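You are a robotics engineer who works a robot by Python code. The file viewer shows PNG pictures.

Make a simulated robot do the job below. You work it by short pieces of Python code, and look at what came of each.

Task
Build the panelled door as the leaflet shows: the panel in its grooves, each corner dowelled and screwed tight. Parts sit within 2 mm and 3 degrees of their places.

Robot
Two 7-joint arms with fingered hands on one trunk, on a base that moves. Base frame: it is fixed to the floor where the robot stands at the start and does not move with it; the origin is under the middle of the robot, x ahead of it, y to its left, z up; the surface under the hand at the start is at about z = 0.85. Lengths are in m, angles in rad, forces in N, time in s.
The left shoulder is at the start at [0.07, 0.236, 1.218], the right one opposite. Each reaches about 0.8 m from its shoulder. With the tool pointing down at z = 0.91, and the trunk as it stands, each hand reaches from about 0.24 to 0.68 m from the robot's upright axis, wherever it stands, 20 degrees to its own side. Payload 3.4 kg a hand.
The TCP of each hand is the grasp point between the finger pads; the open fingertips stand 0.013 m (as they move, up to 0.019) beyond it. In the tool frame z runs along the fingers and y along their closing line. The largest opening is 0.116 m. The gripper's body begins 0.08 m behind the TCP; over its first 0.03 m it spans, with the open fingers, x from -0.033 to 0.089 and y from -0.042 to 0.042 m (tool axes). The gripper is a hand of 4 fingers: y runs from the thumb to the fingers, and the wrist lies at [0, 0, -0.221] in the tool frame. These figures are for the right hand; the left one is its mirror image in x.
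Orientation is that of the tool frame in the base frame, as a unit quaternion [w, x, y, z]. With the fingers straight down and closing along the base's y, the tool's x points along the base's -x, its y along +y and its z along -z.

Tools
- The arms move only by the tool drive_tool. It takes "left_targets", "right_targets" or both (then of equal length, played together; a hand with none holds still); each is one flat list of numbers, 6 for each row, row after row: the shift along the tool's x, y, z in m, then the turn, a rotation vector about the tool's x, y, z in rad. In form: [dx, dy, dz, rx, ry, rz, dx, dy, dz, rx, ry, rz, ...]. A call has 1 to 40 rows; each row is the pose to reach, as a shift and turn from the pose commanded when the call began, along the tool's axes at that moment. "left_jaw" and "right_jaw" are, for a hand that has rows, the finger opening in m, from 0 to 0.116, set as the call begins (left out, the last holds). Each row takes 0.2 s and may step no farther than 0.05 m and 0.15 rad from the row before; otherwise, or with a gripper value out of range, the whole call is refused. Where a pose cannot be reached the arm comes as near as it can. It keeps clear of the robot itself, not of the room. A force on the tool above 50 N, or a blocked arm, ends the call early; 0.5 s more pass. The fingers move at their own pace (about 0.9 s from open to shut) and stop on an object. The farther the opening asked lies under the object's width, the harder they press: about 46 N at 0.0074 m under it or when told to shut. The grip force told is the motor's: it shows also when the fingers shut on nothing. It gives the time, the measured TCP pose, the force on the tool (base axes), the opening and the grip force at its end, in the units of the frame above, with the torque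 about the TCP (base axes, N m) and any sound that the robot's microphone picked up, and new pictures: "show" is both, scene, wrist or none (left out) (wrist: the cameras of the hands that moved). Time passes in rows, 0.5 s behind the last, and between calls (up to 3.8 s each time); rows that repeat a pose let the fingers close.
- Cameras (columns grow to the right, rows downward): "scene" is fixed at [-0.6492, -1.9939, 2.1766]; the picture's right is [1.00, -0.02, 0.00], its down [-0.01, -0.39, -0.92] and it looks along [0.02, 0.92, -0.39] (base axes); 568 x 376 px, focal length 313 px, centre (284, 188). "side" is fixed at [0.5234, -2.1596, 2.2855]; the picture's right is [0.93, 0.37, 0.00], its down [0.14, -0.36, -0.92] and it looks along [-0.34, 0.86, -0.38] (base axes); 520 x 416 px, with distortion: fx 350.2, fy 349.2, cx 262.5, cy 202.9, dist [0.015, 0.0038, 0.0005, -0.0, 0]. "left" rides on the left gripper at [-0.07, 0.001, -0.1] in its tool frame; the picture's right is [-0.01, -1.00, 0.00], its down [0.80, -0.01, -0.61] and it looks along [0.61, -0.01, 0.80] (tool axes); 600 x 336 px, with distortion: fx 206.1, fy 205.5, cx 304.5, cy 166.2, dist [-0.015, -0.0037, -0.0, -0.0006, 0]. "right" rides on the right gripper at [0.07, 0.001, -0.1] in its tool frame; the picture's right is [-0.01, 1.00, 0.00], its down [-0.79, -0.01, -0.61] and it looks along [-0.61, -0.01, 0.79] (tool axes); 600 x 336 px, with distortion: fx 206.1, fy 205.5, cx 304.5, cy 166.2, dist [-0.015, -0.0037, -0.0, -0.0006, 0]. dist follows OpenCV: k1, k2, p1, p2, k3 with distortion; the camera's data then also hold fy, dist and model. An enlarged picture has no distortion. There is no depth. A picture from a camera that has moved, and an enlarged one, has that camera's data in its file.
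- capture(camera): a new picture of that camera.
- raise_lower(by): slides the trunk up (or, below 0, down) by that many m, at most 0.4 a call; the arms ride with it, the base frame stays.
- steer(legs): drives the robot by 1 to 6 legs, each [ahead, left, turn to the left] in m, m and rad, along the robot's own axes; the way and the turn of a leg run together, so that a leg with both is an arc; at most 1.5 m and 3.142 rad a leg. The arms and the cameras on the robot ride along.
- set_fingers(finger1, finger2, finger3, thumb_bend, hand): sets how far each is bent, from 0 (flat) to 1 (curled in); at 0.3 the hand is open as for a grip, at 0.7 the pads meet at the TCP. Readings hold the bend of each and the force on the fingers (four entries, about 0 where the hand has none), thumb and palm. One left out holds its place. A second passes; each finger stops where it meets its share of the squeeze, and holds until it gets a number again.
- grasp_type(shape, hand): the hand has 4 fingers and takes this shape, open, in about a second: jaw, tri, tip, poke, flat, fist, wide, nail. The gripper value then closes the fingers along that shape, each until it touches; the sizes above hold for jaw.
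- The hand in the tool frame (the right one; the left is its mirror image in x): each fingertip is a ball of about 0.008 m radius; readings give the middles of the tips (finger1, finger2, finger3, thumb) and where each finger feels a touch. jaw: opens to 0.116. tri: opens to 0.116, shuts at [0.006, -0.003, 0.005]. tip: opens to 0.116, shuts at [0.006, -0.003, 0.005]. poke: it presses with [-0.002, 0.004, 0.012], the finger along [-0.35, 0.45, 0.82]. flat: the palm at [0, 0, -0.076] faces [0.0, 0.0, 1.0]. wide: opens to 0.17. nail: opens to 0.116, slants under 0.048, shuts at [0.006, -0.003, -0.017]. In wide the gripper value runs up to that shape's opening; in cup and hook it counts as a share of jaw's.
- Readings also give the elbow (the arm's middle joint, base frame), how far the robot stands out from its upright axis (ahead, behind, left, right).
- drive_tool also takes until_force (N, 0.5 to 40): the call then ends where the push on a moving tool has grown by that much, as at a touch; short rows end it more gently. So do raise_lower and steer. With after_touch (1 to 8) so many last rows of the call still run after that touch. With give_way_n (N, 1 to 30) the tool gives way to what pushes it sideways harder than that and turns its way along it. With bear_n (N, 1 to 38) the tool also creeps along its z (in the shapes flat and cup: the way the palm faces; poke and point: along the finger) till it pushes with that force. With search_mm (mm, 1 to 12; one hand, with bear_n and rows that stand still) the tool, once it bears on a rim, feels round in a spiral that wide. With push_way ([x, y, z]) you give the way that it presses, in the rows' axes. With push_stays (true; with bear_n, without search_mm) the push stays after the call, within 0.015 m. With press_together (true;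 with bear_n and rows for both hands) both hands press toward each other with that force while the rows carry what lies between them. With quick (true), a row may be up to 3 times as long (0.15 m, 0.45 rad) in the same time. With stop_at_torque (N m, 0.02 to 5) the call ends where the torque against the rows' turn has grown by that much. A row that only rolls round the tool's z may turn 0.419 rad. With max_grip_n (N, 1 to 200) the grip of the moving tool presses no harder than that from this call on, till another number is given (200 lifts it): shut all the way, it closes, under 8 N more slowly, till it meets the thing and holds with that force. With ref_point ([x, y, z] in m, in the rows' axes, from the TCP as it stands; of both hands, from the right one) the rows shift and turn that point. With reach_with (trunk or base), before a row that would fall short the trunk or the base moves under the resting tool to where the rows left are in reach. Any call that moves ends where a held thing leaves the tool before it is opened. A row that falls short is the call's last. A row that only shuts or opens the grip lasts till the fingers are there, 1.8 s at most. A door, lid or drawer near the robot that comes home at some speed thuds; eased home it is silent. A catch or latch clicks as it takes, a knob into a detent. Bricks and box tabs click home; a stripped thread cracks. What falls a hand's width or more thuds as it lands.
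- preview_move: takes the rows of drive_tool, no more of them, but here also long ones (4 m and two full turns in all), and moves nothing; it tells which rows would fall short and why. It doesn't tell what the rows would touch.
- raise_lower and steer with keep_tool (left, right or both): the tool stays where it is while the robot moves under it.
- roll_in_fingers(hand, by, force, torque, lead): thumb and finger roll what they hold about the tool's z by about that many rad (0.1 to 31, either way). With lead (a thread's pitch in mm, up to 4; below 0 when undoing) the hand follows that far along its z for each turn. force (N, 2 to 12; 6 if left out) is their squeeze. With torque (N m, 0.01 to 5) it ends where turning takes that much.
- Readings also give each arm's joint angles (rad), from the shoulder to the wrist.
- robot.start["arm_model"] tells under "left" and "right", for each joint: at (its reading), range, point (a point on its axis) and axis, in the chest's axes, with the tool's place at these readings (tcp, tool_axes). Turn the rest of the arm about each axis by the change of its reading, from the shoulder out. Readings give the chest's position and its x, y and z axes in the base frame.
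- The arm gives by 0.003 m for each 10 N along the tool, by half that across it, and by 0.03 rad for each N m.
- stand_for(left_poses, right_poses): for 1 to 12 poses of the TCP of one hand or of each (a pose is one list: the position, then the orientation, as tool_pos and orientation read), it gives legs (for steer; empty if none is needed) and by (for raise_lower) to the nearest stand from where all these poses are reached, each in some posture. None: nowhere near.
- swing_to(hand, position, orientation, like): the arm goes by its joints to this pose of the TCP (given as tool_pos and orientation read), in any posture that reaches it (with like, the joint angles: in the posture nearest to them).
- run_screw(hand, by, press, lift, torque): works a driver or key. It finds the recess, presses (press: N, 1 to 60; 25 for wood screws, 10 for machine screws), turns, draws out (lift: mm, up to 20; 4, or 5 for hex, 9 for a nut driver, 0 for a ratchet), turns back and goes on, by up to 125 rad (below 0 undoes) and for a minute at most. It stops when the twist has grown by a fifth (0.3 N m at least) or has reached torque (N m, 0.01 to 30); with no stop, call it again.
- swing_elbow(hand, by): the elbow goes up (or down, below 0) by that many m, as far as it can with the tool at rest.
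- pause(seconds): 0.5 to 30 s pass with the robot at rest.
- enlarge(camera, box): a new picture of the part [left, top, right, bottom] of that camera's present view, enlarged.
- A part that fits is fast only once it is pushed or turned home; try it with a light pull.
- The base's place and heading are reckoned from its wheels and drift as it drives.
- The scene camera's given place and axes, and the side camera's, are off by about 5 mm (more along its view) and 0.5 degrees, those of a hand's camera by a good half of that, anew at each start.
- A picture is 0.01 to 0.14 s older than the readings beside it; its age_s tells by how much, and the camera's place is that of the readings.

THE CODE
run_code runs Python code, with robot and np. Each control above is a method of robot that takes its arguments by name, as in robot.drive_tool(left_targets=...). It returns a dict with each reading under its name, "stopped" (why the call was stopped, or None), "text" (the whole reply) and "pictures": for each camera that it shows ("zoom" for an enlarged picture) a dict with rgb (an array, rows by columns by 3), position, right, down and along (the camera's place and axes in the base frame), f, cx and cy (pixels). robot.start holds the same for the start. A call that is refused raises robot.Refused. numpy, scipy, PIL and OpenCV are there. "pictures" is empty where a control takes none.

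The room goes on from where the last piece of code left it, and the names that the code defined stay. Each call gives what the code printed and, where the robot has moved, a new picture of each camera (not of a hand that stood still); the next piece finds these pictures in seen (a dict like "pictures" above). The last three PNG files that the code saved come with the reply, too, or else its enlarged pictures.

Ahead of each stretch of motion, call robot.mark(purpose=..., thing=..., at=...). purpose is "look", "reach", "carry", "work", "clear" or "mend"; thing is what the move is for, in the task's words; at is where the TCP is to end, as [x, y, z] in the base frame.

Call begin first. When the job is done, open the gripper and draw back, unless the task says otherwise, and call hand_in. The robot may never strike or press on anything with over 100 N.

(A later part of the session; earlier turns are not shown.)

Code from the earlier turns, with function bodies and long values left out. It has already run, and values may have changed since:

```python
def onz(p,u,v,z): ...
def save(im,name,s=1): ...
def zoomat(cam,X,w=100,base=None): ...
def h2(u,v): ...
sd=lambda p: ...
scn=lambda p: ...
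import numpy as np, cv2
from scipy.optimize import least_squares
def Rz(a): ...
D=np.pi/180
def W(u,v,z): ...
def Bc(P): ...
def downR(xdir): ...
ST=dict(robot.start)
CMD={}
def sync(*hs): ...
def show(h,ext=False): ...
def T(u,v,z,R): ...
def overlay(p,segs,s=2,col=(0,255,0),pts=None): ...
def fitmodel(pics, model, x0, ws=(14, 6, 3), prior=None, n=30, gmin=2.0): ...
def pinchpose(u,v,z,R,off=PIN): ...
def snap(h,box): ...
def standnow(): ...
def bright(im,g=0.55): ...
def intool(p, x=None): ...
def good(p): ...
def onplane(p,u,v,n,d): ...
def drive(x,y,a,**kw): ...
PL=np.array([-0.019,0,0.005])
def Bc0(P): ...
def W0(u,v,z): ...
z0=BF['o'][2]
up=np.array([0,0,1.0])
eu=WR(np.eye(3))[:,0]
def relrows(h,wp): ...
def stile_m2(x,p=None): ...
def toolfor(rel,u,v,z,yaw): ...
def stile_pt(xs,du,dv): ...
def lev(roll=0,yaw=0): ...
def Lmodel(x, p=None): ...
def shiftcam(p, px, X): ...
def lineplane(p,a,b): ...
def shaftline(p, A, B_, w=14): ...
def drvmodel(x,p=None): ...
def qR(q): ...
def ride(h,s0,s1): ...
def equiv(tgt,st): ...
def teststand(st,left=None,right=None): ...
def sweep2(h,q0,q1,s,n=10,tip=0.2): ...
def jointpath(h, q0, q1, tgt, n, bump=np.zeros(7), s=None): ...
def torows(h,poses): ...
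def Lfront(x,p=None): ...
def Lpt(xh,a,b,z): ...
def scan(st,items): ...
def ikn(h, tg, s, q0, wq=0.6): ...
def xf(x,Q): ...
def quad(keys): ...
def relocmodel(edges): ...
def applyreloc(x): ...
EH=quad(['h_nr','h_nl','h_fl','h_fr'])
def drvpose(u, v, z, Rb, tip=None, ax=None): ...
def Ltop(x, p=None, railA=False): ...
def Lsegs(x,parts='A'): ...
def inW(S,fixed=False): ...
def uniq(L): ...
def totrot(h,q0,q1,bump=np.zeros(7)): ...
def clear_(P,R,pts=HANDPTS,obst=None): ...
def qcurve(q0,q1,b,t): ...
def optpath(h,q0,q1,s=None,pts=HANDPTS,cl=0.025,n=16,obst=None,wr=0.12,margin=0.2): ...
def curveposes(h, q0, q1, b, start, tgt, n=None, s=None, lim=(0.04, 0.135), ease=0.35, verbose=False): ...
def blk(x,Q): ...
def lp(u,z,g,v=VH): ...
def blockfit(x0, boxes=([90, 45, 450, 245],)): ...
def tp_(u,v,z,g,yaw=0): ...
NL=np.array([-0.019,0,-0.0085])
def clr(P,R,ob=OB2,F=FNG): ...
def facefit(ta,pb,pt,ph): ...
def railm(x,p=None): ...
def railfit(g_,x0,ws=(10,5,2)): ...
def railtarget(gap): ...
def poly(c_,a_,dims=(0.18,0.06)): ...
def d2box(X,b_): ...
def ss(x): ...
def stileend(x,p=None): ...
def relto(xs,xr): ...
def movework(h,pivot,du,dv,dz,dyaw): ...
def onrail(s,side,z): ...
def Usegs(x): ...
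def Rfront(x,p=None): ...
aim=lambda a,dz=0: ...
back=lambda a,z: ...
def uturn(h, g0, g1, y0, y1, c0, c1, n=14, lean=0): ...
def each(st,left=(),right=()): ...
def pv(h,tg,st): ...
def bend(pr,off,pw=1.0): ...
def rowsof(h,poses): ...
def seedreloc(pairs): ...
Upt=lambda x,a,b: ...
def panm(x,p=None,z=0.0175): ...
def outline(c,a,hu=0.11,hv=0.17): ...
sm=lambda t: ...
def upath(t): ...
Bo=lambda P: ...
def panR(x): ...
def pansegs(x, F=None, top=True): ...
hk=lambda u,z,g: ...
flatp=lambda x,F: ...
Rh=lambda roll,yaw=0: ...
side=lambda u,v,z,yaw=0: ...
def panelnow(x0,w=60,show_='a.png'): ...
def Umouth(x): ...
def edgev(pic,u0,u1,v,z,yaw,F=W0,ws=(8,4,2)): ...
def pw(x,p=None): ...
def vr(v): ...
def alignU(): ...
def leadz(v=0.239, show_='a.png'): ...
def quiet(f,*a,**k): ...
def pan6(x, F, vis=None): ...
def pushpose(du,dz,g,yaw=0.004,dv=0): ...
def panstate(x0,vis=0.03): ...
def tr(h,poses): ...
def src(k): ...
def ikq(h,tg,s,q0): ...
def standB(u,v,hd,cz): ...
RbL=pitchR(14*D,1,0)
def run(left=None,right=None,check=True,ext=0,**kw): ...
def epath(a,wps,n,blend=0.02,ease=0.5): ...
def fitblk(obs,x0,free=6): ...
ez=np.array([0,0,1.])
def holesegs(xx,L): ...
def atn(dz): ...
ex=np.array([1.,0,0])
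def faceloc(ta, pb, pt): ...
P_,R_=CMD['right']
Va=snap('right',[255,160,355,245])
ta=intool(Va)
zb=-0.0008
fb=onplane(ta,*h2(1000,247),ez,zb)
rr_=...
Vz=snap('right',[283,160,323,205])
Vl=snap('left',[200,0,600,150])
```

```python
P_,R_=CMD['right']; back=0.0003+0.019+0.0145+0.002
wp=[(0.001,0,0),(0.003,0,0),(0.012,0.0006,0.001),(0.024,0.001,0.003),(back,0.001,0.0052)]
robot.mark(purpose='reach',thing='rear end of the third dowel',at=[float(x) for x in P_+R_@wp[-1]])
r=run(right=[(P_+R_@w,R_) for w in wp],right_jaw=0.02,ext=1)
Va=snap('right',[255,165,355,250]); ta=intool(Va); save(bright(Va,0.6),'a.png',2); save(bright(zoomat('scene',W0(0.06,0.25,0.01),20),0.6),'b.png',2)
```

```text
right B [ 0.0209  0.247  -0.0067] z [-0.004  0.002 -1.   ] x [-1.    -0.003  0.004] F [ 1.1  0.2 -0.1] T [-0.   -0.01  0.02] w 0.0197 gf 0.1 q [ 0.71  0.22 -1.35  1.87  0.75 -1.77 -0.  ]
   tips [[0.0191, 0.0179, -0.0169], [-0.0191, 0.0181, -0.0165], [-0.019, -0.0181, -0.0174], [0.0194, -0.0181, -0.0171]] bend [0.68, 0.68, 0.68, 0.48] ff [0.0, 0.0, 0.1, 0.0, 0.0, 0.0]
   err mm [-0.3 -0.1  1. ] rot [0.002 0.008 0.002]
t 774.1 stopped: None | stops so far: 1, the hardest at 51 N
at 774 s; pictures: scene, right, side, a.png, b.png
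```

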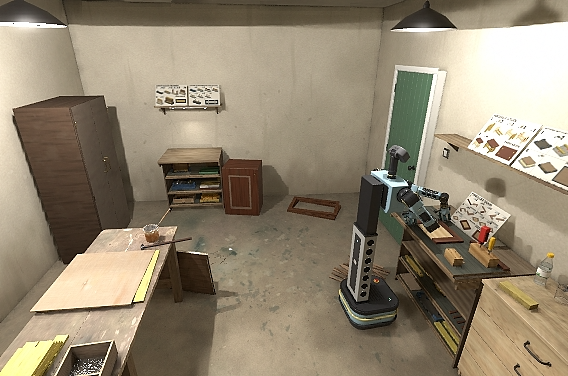

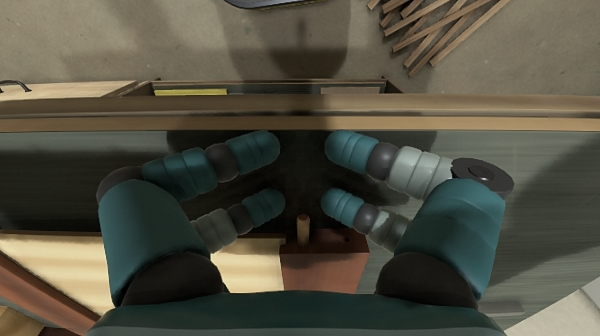

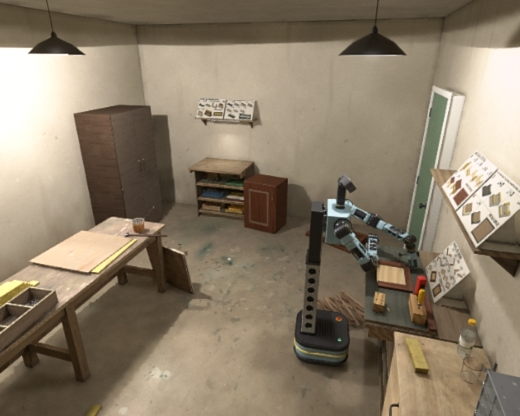

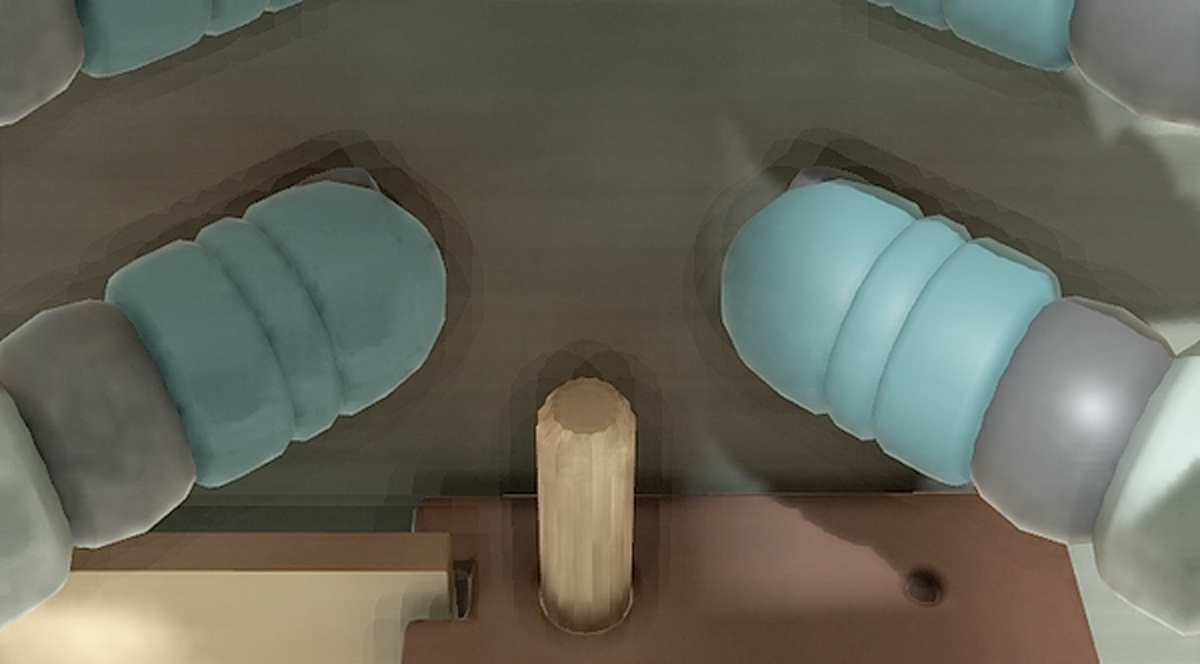

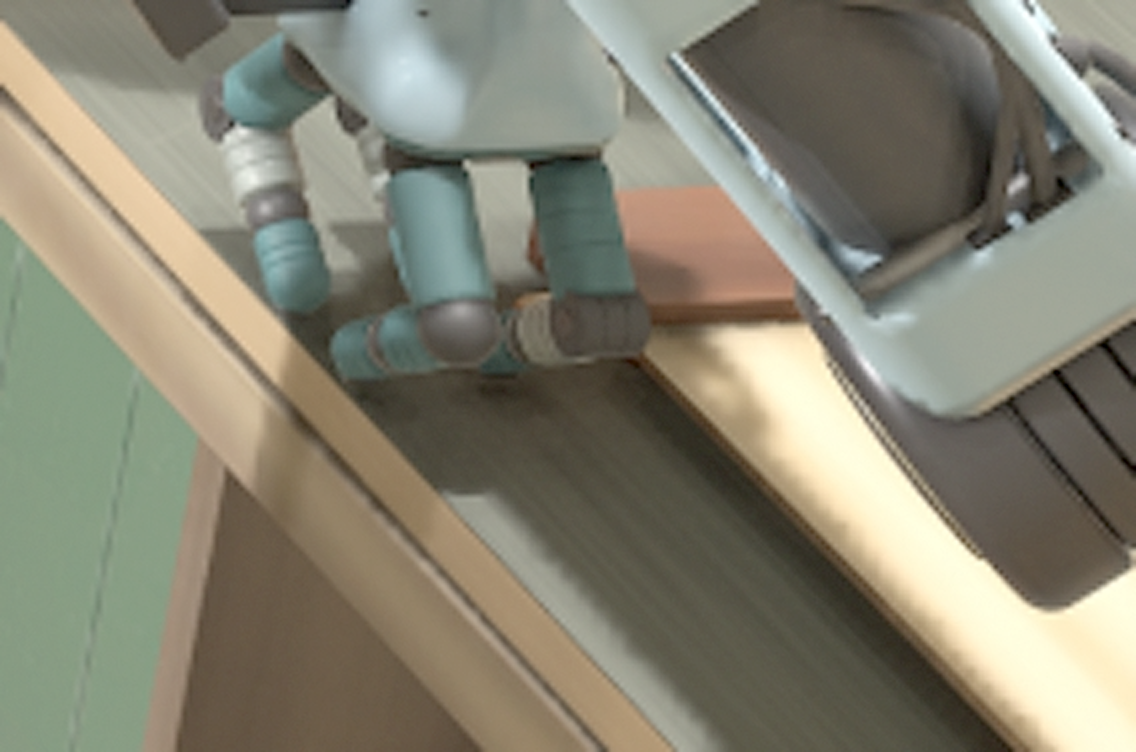

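```python
zb=-0.0058
fb=onplane(ta,*h2(700,494),ez,zb); rr_=onplane(ta,*h2(586,406),ez,zb-0.010); print(fb,rr_,'depth',fb[0]-(rr_[0]-0.03),'hole',onplane(ta,*h2(586,597),ex,fb[0]),'panel',onplane(ta,*h2(400,570),ez,zb-0.0115))
P_,R_=CMD['right']
r=run(right=[(P_+R_@[0,rr_[1]-0.0004,0.002],R_)]*3,right_jaw=0.0,max_grip_n=200,ext=1)
assert ST['right_grip_width']<0.002
P_,R_=CMD['right']; Pl,Rl=CMD['left']
robot.mark(purpose='work',thing='press the third dowel home',at=[float(x) for x in P_+0.022*eu])
n=11
r=run(right=[(P_+R_@[-0.003*(i+1),0,0],R_) for i in range(n)],left=[(Pl-eu*0.0055*min(1,max(0,(i-1)/6)),Rl) for i in range(n)],until_force=34,ext=1); print(ST.get('right_touch'))
Va=snap('right',[255,160,355,245]); ta=intool(Va); save(bright(Va,0.6),'a.png',2)
```

```text
[-0.0598  0.0109 -0.0058] [-0.034   0.0002 -0.0158] depth 0.00417665562924624 hole [-0.0598 -0.0001 -0.0168] panel [-0.0548 -0.0166 -0.0173]
right B [ 0.0187  0.2467 -0.0099] z [-0.004  0.002 -1.   ] x [-1.    -0.003  0.004] F [-0.7  0.2 -0.5] T [-0.   -0.01  0.  ] w 0.0003 gf 45.2 q [ 0.71  0.22 -1.35  1.86  0.75 -1.76 -0.  ]
   tips [[0.0189, 0.0062, -0.0176], [-0.0195, 0.0051, -0.0179], [-0.0183, -0.0041, -0.0184], [0.0188, -0.0057, -0.0189]] bend [0.76, 0.77, 0.77, 0.55] ff [0.1, 0.1, 0.0, 0.0, 0.0, 0.0]
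   err mm [-2.6 -0.1 -0.2] rot [0.002 0.008 0.002]
t 775.2 stopped: None | stops so far: 1, the hardest at 51 N
left B [0.3251 0.2489 0.0223] z [ 0.252 -0.002 -0.968] x [ 0.968 -0.     0.252] F [30.5 -1.8  1.6] T [ 0.05 -0.03 -0.06] w 0.012 gf 0.0 q [ 1.14 -0.03 -1.25  0.8   0.88 -1.3  -0.87]
   tips [[-0.0191, 0.015, 0.0051], [0.0188, 0.014, 0.005], [0.0191, -0.0146, 0.0055], [-0.0178, -0.0141, 0.0037]] bend [0.65, 0.66, 0.66, 0.65] ff [11.3, 0.0, 0.0, 0.0, 17.0, 0.0]
   err mm [7.8 0.9 2.9] rot [-0.002 -0.01  -0.001]
right B [ 0.0439  0.2466 -0.0097] z [ 0.004  0.002 -1.   ] x [-1.    -0.011 -0.004] F [-31.6   1.   -0.3] T [-0.05 -0.73  0.  ] w 0.0003 gf 45.3 q [ 0.74  0.22 -1.33  1.8   0.77 -1.74 -0.07]
   tips [[0.0192, 0.0059, -0.0198], [-0.019, 0.005, -0.0189], [-0.0185, -0.0039, -0.0195], [0.0188, -0.0039, -0.0202]] bend [0.77, 0.77, 0.78, 0.56] ff [0.0, 0.0, 0.0, 0.1, 0.1, 0.1]
   err mm [-10.4  -0.3  -0.1] rot [ 0.002 -0.     0.01 ]
t 778.0 stopped: None | stops so far: 1, the hardest at 51 N
None
at 778 s; pictures: scene, right, side, a.png
```

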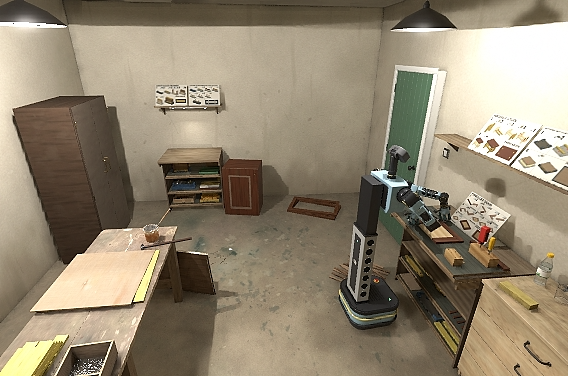

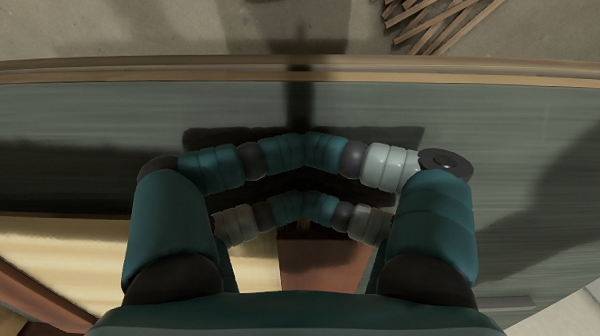

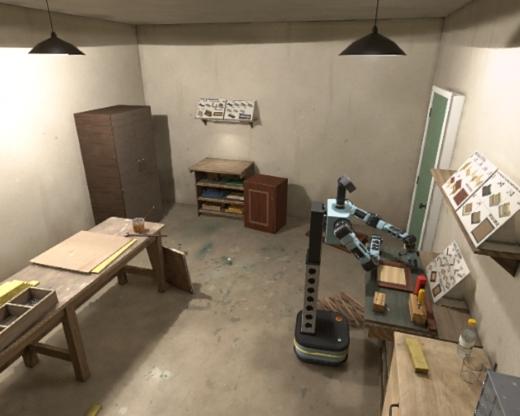

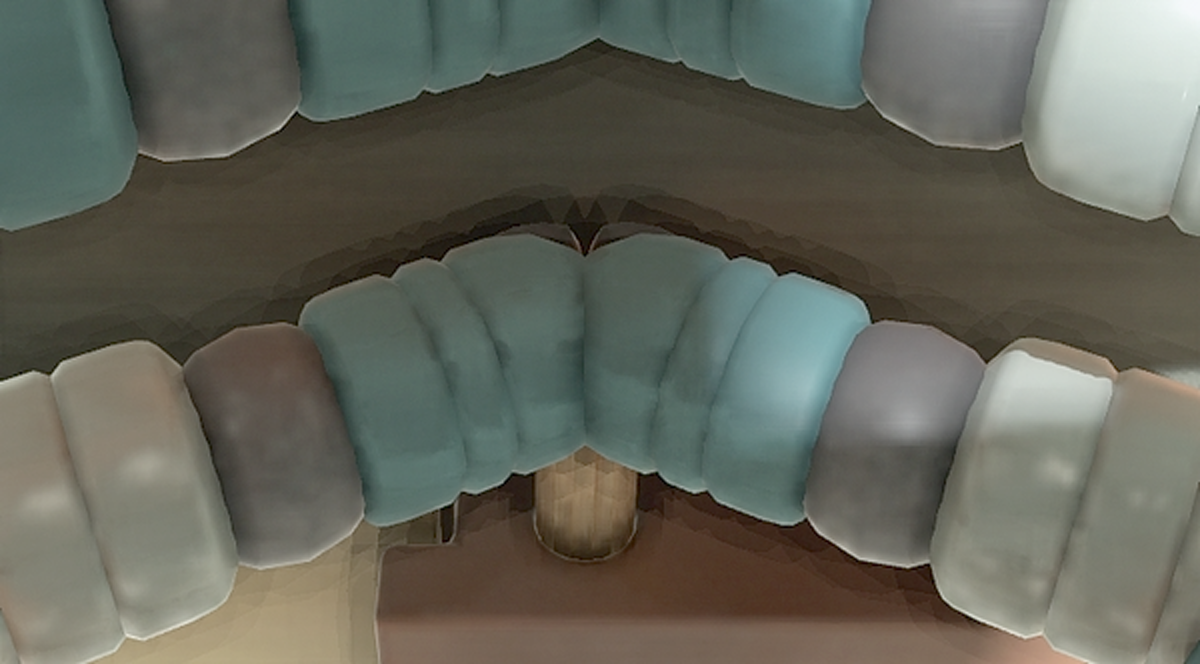

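```python
zb=-0.0085
ft=onplane(ta,*h2(600,620),ez,zb-0.02); print('face',ft,onplane(ta,*h2(586,561),ez,zb-0.0143))
Vp=snap('right',[0,190,130,263]); save(bright(Vp,0.6),'b.png',1)
P_,R_=CMD['right']; Pl,Rl=CMD['left']
r=run(right=[(P_+R_@[-0.0012*(i+1),0,0],R_) for i in range(4)],left=[(Pl-eu*0.0004*(i+1),Rl) for i in range(4)],until_force=7,ext=0)
Va=snap('right',[255,160,355,245]); ta=intool(Va); save(bright(Va,0.6),'a.png',2)
```

```text
face [-0.0391  0.0013 -0.0285] [-0.0397  0.0001 -0.0228]
left B [0.3266 0.2484 0.0224] z [ 0.248 -0.001 -0.969] x [ 0.969 -0.006  0.248] F [8.7 0.3 1. ] T [ 0.02  0.05 -0.09] w 0.0117 gf 0.1 q [ 1.15 -0.04 -1.25  0.78  0.88 -1.3  -0.88]
   err mm [11.   0.4  3. ] rot [ 0.001 -0.007 -0.006]
right B [ 0.0434  0.2467 -0.0101] z [ 0.01   0.004 -1.   ] x [-1.    -0.009 -0.01 ] F [-7.1 -0.7  0.5] T [ 0.04 -0.13 -0.02] w 0.0003 gf 45.7 q [ 0.74  0.22 -1.33  1.8   0.76 -1.74 -0.06]
   err mm [-15.6  -0.2  -0.5] rot [ 0.004 -0.006  0.008]
t 779.6 stopped: stopped in row 4 (right hand): the force on the tool changed by as much as was asked; the commanded pose now lies on the row's line, as far along as the tool got | stops so far: 1, the hardest at 51 N
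at 780 s; pictures: scene, side, b.png, a.png
```

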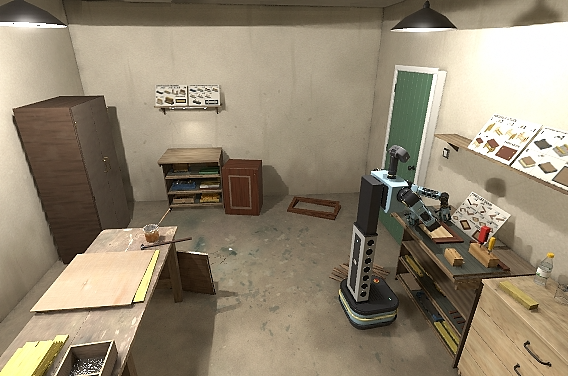

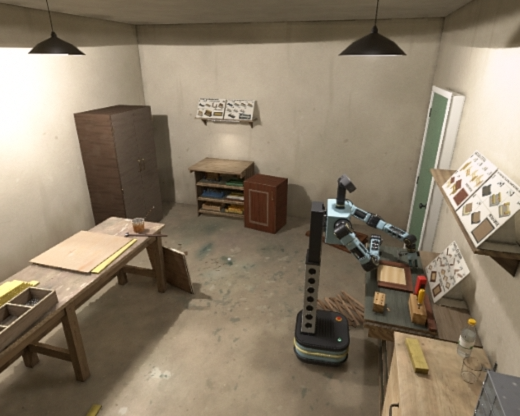

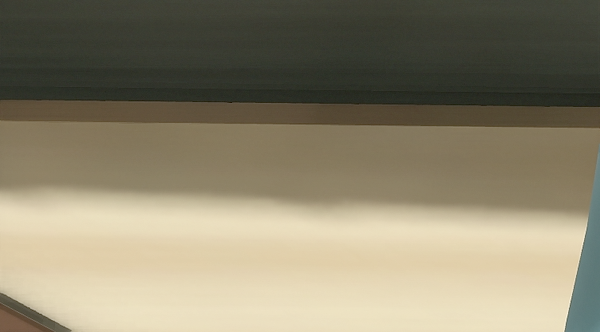

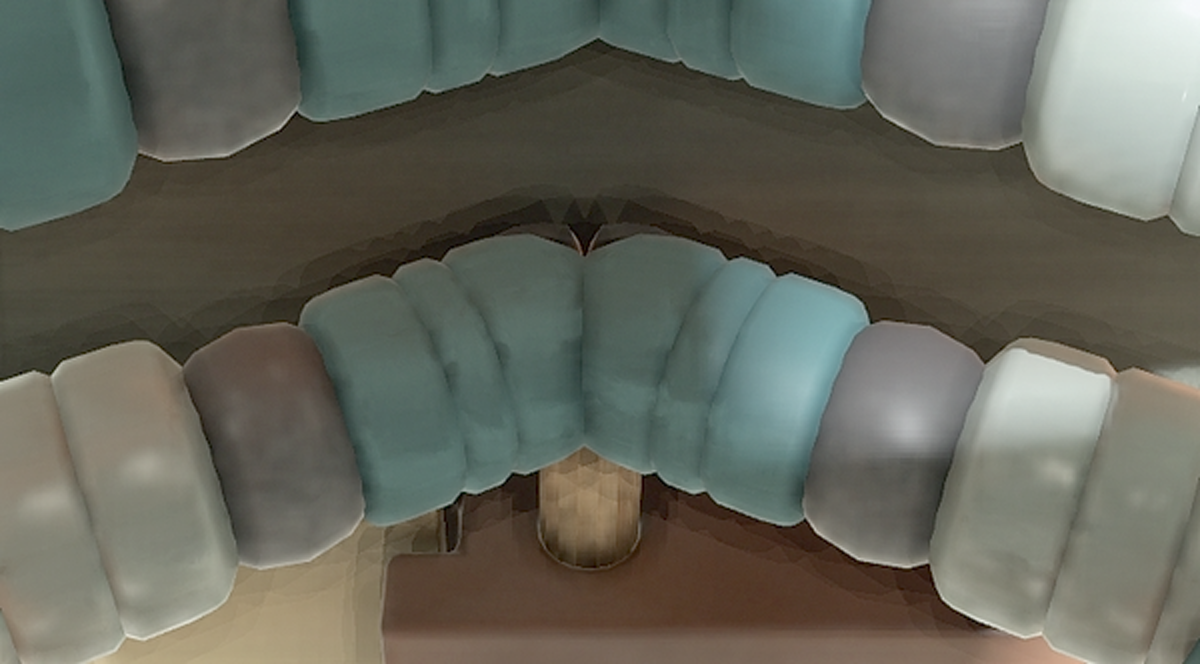

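```python
sync(); P_,R_=CMD['right']; Pl,Rl=CMD['left']
S2=standB(-0.28,0.10,-18,standnow()[3])
robot.mark(purpose='clear',thing='third dowel',at=[float(x) for x in P_-0.022*eu+0.012*up])
r=run(right=[(P_+R_@w,R_) for w in([0.005,0,0],[0.013,0,-0.003],[0.022,0,-0.012])],left=[(Pl+w[0]*eu+w[1]*up,Rl) for w in ((0.003,0),(0.006,0.004),(0.008,0.016))],right_jaw=0.024,max_grip_n=11)
Va=snap('right',[265,175,365,250]); ta=intool(Va); save(bright(Va,0.6),'a.png',2)
```

```text
left B [0.3334 0.2481 0.0372] z [ 0.241  0.002 -0.971] x [ 0.971 -0.001  0.241] F [-1.   1.3 -0.5] T [0.04 0.02 0.01] w 0.0115 gf 0.0 q [ 1.18 -0.07 -1.23  0.74  0.9  -1.32 -0.91]
   err mm [-1.2 -0.3 -1.2] rot [0.002 0.008 0.006]
right B [0.0231 0.2462 0.0036] z [-0.004 -0.002 -1.   ] x [-1.    -0.005  0.004] F [0.3 0.6 1. ] T [-0.01  0.    0.02] w 0.0242 gf 0.0 q [ 0.72  0.22 -1.33  1.88  0.77 -1.8  -0.  ]
   err mm [ 1.8 -0.3  1.9] rot [-0.005  0.014 -0.004]
t 781.4 stopped: None | stops so far: 1, the hardest at 51 N
at 781 s; pictures: scene, right, left, side, a.png
```

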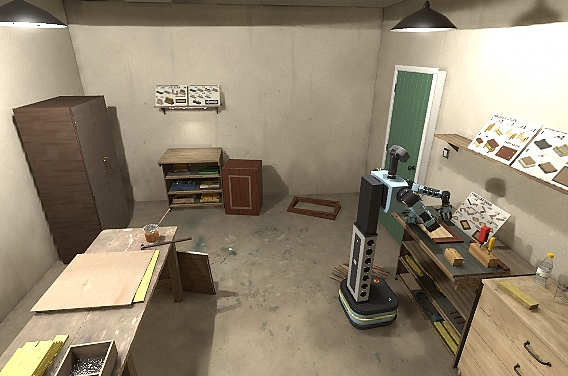

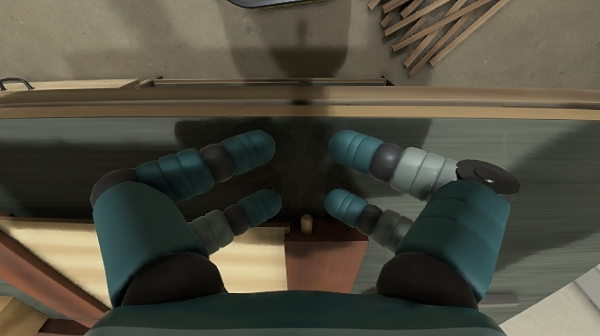

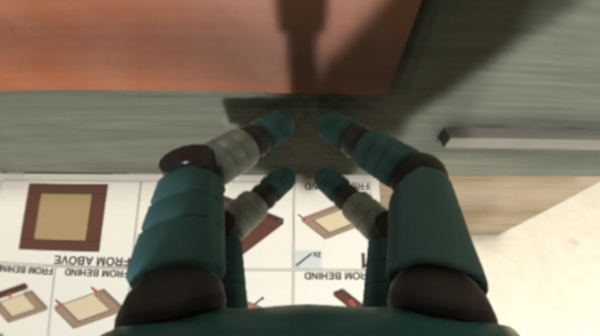

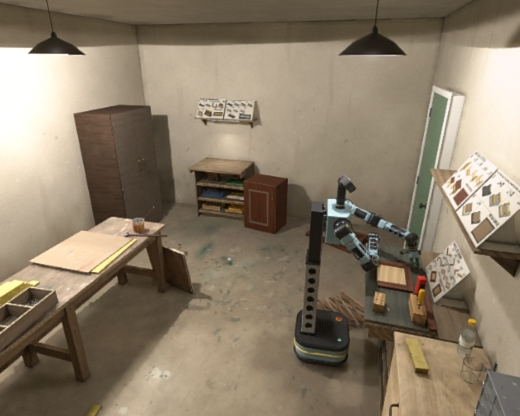

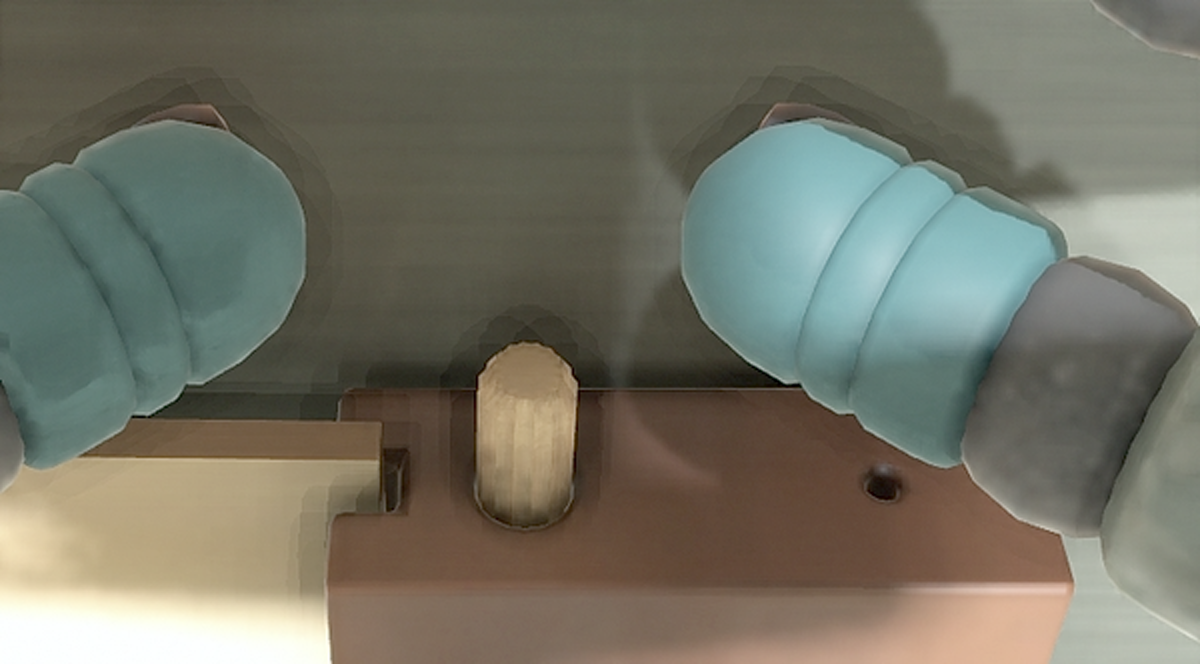

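```python
def endloc(ta,ptl,ptr,pb,width=0.06):
    # end face from its top corners (60 mm apart) and its bottom edge
    def f(x):
        a_=onplane(ta,*h2(*ptl),ez,x[0]-0.02); b_=onplane(ta,*h2(*ptr),ez,x[0]-0.02); return [np.linalg.norm(a_-b_)-width]
    zb=least_squares(f,[0.0],x_scale=1e-3,gtol=1e-14).x[0]
    return zb,onplane(ta,*h2(*ptl),ez,zb-0.02),onplane(ta,*h2(*pb),ez,zb)
zb,c1,c2=endloc(ta,(328,588),(1075,588),(650,389)); print(zb,c1,c2)
zb=0.0045; fx=onplane(ta,*h2(525,588),ez,zb-0.02)[0]; hl=onplane(ta,*h2(524,490),ex,fx); rr_=onplane(ta,*h2(527,371),ez,hl[2]); print('hole',hl,'rear',rr_,'out',rr_[0]-fx,'panel proud',onplane(ta,*h2(330,459),ez,zb-0.0115)[0]-fx)
eL=equiv(pinchpose(0.312,0.0,0.06,RbL,PL),S2); eR=equiv(T(0.10,-0.15,0.125,downR(55*D)),S2); print(Bc(eL[0]),Bc(eR[0]))
P_,R_=CMD['right']; Pl,Rl=CMD['left']
pr_=epath(CMD['right'],[(P_+0.05*up,R_@Rz(0.25)),eR],14,blend=0.04); pl_=epath(CMD['left'],[(Pl+0.025*up,Rl),eL],14); torows('right',pr_)
print(robot.preview_move(left_targets=rowsof('left',pl_),right_targets=rowsof('right',pr_))['text'][:100])
```

```text
0.0028675013109341007 [-0.0593 -0.0136 -0.0171] [-0.0598  0.0136  0.0029]
hole [-0.0619  0.0022 -0.0061] rear [-0.046   0.0025 -0.0061] out 0.01591619860656969 panel proud 0.005614174826078372
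[0.3163 0.3424 0.0694] [0.1681 0.112  0.125 ]
right max step 0.022 0.157
every row is in reach
left fingertips at the last pose, as now bent (base frame): [[0.712, 0.348, 0.
at 781 s; pictures: scene, side
```

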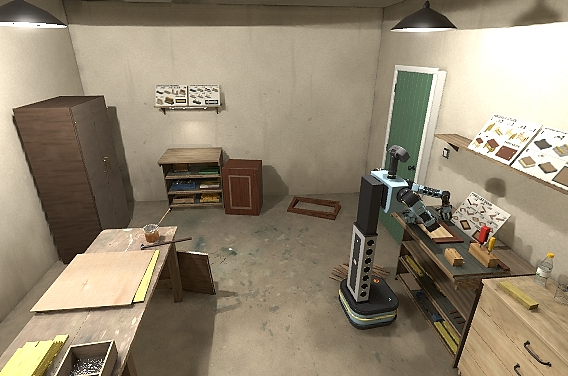

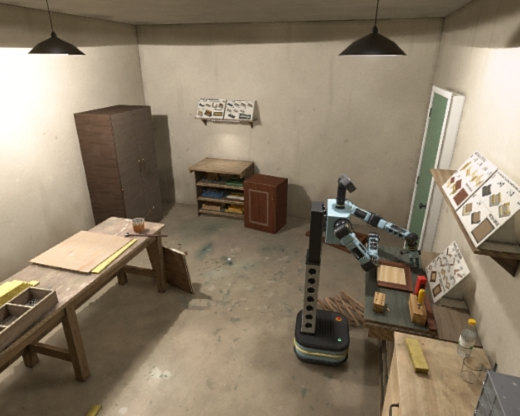

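```python
pr_=epath(CMD['right'],[(P_+0.05*up,R_@Rz(0.25)),eR],15,blend=0.04,ease=0.4); pl_=epath(CMD['left'],[(Pl+0.025*up,Rl),eL],15); torows('right',pr_)
robot.mark(purpose='reach',thing='fourth dowel',at=[float(x) for x in W(0.157,-0.287,-0.009)])
r=run(left=pl_,right=pr_)
if not r['stopped']:
    r=drive(S2[0],S2[1],S2[2]+1.5*D); show('left'); show('right')
    Vx=snap('right',[0,0,600,336]); save(Vx,'a.png',2)
```

```text
right max step 0.02 0.142
left B [0.3161 0.3424 0.0675] z [ 0.212  0.097 -0.973] x [0.886 0.4   0.233] F [ 1.  -0.4  0.2] T [ 0.03 -0.01  0.02] w 0.0115 gf 0.1 q [ 1.15  0.22 -1.16  1.1   0.86 -1.53 -0.48]
   err mm [-0.2  0.  -1.9] rot [-0.002  0.009  0.005]
right B [0.1724 0.1108 0.1251] z [-0.014 -0.001 -1.   ] x [ 0.194  0.981 -0.004] F [ 0.6  0.  -0.7] T [0.02 0.02 0.  ] w 0.0242 gf 0.1 q [ 1.14  0.64 -1.17  1.86  1.28 -1.8   1.43]
   err mm [ 4.3 -1.2  0.1] rot [-0.001  0.014 -0.004]
t 785.0 stopped: None | stops so far: 1, the hardest at 51 N
base [0.1471, 0.0705, -0.204] stopped None stops so far: 1, the hardest at 51 N
left B [0.3305 0.0072 0.0674] z [ 0.235  0.006 -0.972] x [0.972 0.013 0.235] F [-0.3 -0.6  0.8] T [ 0.03 -0.01 -0.02] w 0.0115 gf 0.1 q [ 1.15  0.22 -1.16  1.09  0.86 -1.53 -0.49]
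right B [ 0.1066 -0.1487  0.1246] z [-0.014  0.007 -1.   ] x [ 0.565  0.825 -0.003] F [ 0.8 -0.5 -0.8] T [ 0.02 -0.01  0.02] w 0.0242 gf 0.0 q [ 1.14  0.64 -1.17  1.86  1.28 -1.8   1.43]
at 787 s; pictures: scene, right, left, side, a.png
```

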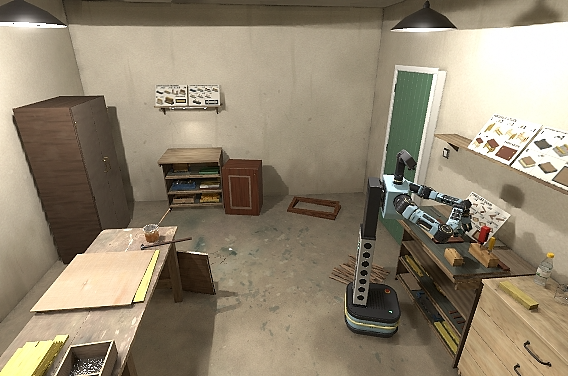

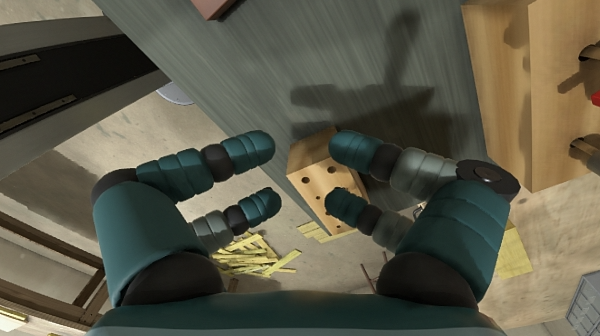

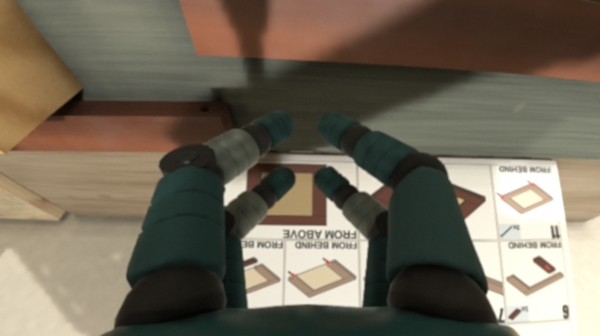

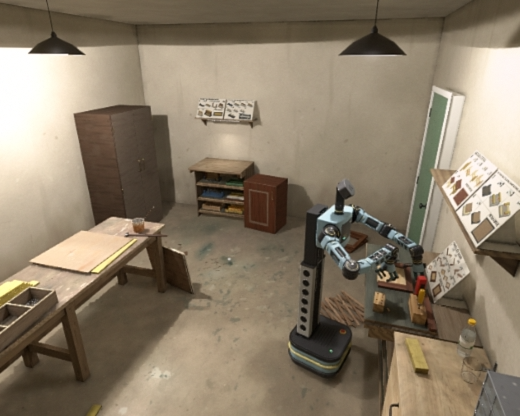

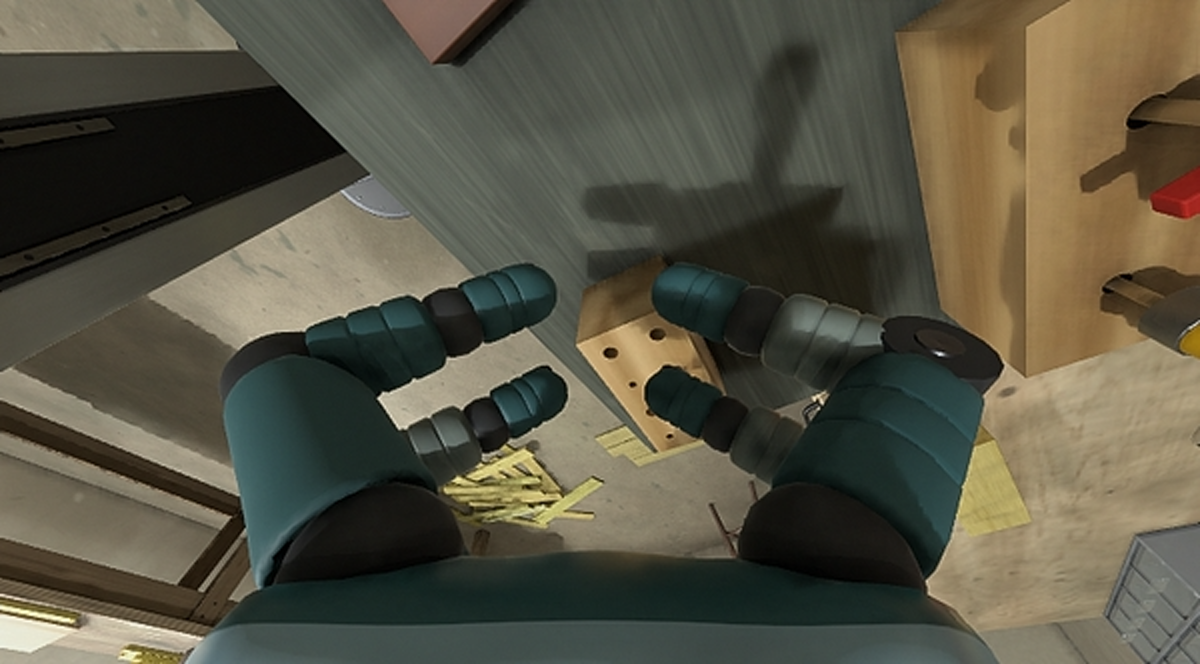

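```python
print(EH)
zs=sd(zoomat('side',W0(0.18,0.08,0.02),90)); zc=scn(zoomat('scene',W0(0.18,0.08,0.02),80))
def Ufull(x):
    R_=Rz(x[2]); f=lambda a,b,z: np.array([x[0],x[1],0])+R_@np.array([a,b,z])
    return Umouth(x)+[(f(0.22,-0.17,0.02),f(0.22,0.17,0.02)),(f(0.15,-0.17,0.02),f(0.22,-0.17,0.02)),(f(0.15,0.17,0.02),f(0.22,0.17,0.02))]
xm=quiet(fitmodel,[zs],lambda x,p=None: inW(Ufull(x),True),np.array([0.079,0.123,0.0]),ws=(8,4,2)); print('mouth',xm.round(4)); save(overlay(zs,inW(Ufull(xm),True),2),'a.png')
Vl=snap('left',[0,0,600,336]); gl=good(Vl); gx=good(Vx)
fU=lambda a,b,z,x=None: (lambda x: np.array([x[0],x[1],0])+Rz(x[2])@np.array([a,b,z]))(xm if x is None else x)
pairs=[(fU(0,-0.17,0.02),onz(gx,*h2(436,63),z0+0.02)),(np.array([0.0708,-0.2038,0.061]),onz(gx,*h2(610,353),z0+0.061)),(np.array([0.1005,-0.2068,0.061]),onz(gx,*h2(657,334),z0+0.061)),(fU(0.22,-0.17,0.02),onz(gl,196,54,z0+0.02))]
for Q,X in pairs: print(Q.round(4),Bc(X))
x=seedreloc(pairs)
E=Ufull(xm)+EH
x=fitmodel([gx,gl],relocmodel(E),x,ws=(6,3,2))
save(overlay(gx,relocmodel(E)(x),2),'b.png'); save(overlay(gl,relocmodel(E)(x),2),'c.png')
```

```text
[(array([ 0.2633, -0.3448,  0.0702]), array([ 0.2632, -0.1547,  0.0701])), (array([ 0.2632, -0.1547,  0.0701]), array([ 0.3332, -0.1546,  0.0702])), (array([ 0.3332, -0.1546,  0.0702]), array([ 0.3331, -0.345 ,  0.07  ])), (array([ 0.3331, -0.345 ,  0.07  ]), array([ 0.2633, -0.3448,  0.0702]))]
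mouth [ 0.0802  0.1245 -0.0135]
[ 0.0779 -0.0455  0.02  ] [ 0.0785 -0.0494  0.02  ]
[ 0.0708 -0.2038  0.061 ] [ 0.0658 -0.2079  0.061 ]
[ 0.1005 -0.2068  0.061 ] [ 0.096  -0.2109  0.061 ]
[ 0.2979 -0.0485  0.02  ] [ 0.2864 -0.0619  0.02  ]
seed [-0.0069 -0.0079 -0.0245] 0.0079
fit [-0.0037 -0.0043 -0.0121] n 86 inl 83 med 0.31
at 787 s; pictures: a.png, b.png, c.png
```

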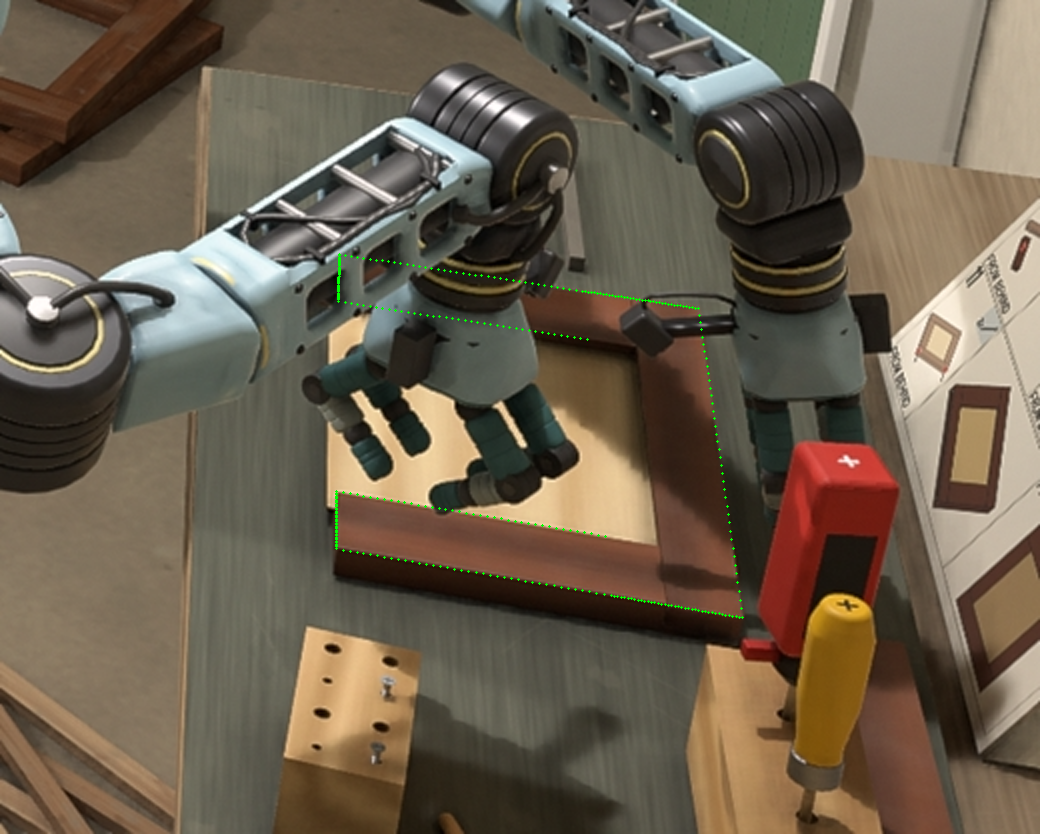

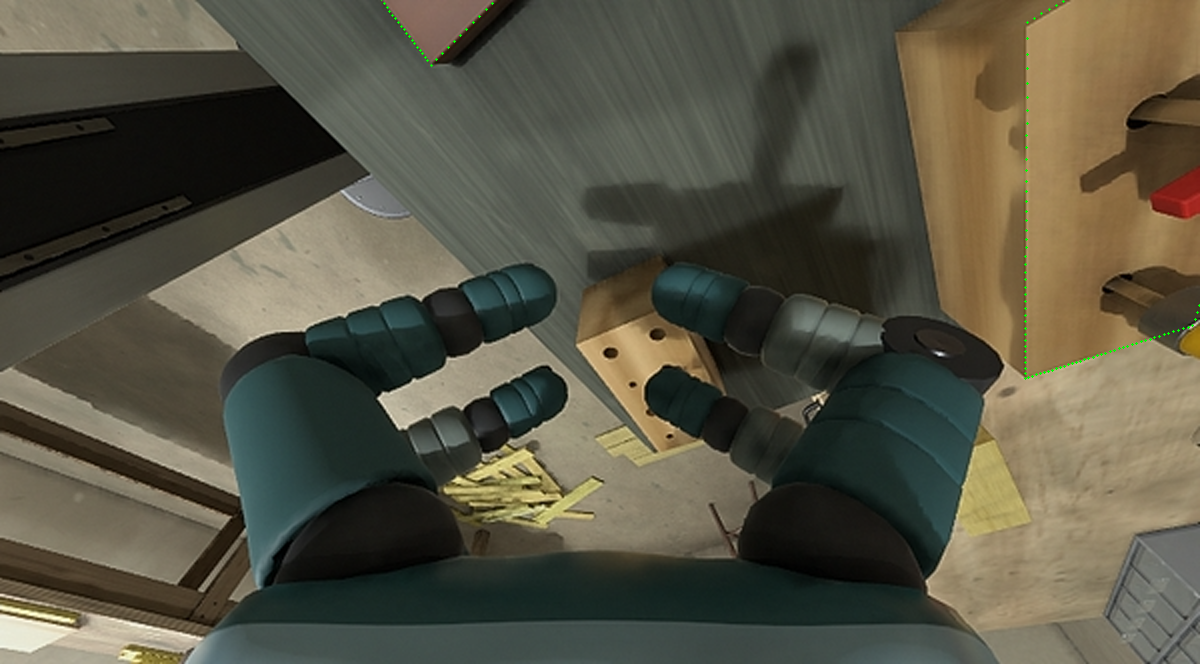

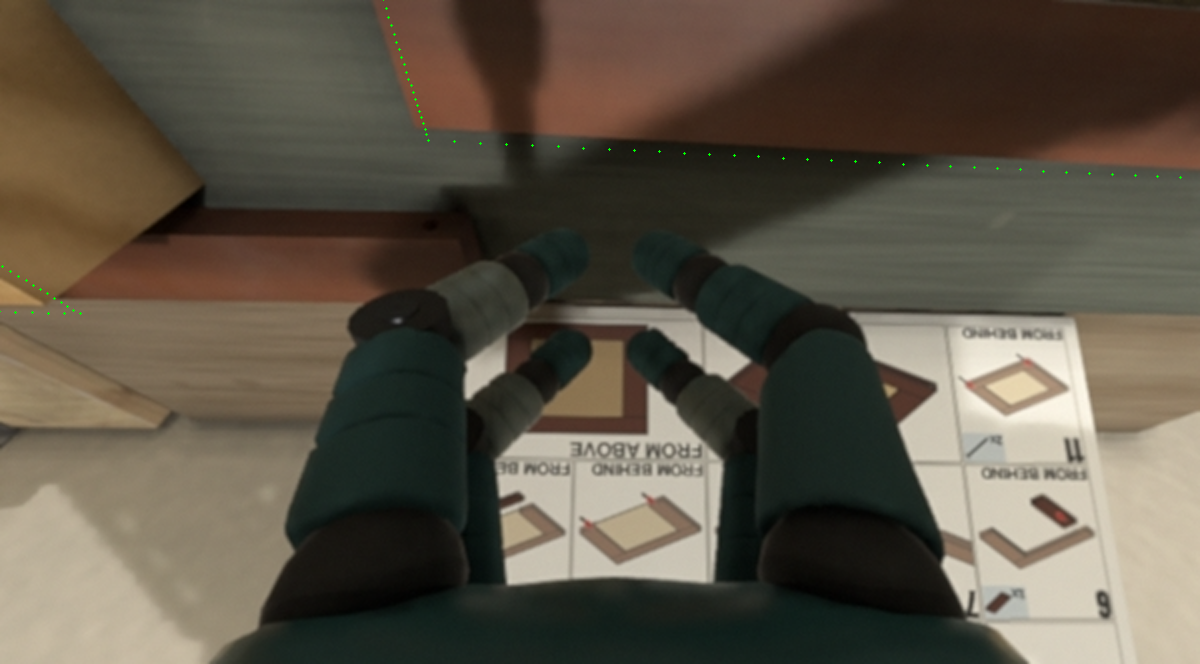

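```python
applyreloc(x); gl=good(Vl)
print('left sees far face',Bc(onz(gl,*h2(610,138),z0+0.02)),Bc(onz(gl,*h2(417,129),z0+0.02)),'true',fU(0.22,-0.17,0.02)); show('left')
zs=sd(zoomat('side',W0(0.12,-0.27,0.02),26)); save(zs,'a.png',2)
BLK=(np.array([0.0644,-0.2637,0]),-5.7*D)
def clrB(P,R,F):
    X=(Bc(P+F[:,:3]@R.T)-BLK[0])@Rz(BLK[1])
    d=np.stack([np.maximum(-0.015-X[:,0],X[:,0]-0.045),np.maximum(-0.045-X[:,1],X[:,1]-0.075),X[:,2]-0.061],1)
    return round(float((np.where((d>0).any(1),np.linalg.norm(np.maximum(d,0),axis=1),d.max(1))-F[:,3]).min()),4)
def fng(w):
    pts=np.array([(0.007,-0.018,0.0085),(0.017,-0.0225,0.009),(0.027,-0.027,0.009),(0.04,-0.033,0.0095),(0.053,-0.040,0.0125),(0.04,-0.065,0.012),(0.03,-0.085,0.012)])
    pts[:,0]+=(w/2+0.001)*np.array([1,0.95,0.9,0.8,0.65,0.3,0.05])
    t=np.linspace(0,len(pts)-1,19); pts=np.stack([np.interp(t,np.arange(len(pts)),pts[:,k]) for k in range(3)],1)
    return np.array([[x_,sy*y,z,r_] for x_ in(-0.019,0.019) for sy in(-1,1) for y,z,r_ in pts])
a3,b3=np.array([0.1337,-0.2575,0]),np.array([0.1451,-0.2855,0]); d3=(b3-a3)/np.linalg.norm(b3-a3); print(np.degrees(np.arctan2(d3[1],d3[0])))
for s_ in (0.010,0.012,0.015):
    c=b3-d3*s_
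    print(s_,[(yw,clrB(*pinchpose(c[0],c[1],0,downR(yw*D),NL),fng(0.022))) for yw in (-45,-40,-35,-30,-25,-20,-15)])
```

```text
BF [ 0.4382 -0.0044  0.8715] 4.875343671760103
left sees far face [0.295  0.0129 0.02  ] [ 0.2944 -0.051   0.02  ] true [ 0.2979 -0.0485  0.02  ]
left B [0.3317 0.0132 0.0674] z [ 0.235  0.009 -0.972] x [0.972 0.025 0.235] F [-0.3 -0.6  0.8] T [ 0.03 -0.01 -0.02] w 0.0115 gf 0.1 q [ 1.15  0.22 -1.16  1.09  0.86 -1.53 -0.49]
-67.84665526222199
0.01 [(-45, -0.0106), (-40, -0.0071), (-35, -0.0031), (-30, 0.0012), (-25, 0.0055), (-20, 0.0098), (-15, 0.0139)]
0.012 [(-45, -0.0117), (-40, -0.0087), (-35, -0.0045), (-30, -0.0002), (-25, 0.0041), (-20, 0.0084), (-15, 0.0127)]
0.015 [(-45, -0.0143), (-40, -0.0114), (-35, -0.0074), (-30, -0.0027), (-25, 0.002), (-20, 0.0064), (-15, 0.0107)]
at 787 s; pictures: a.png
```

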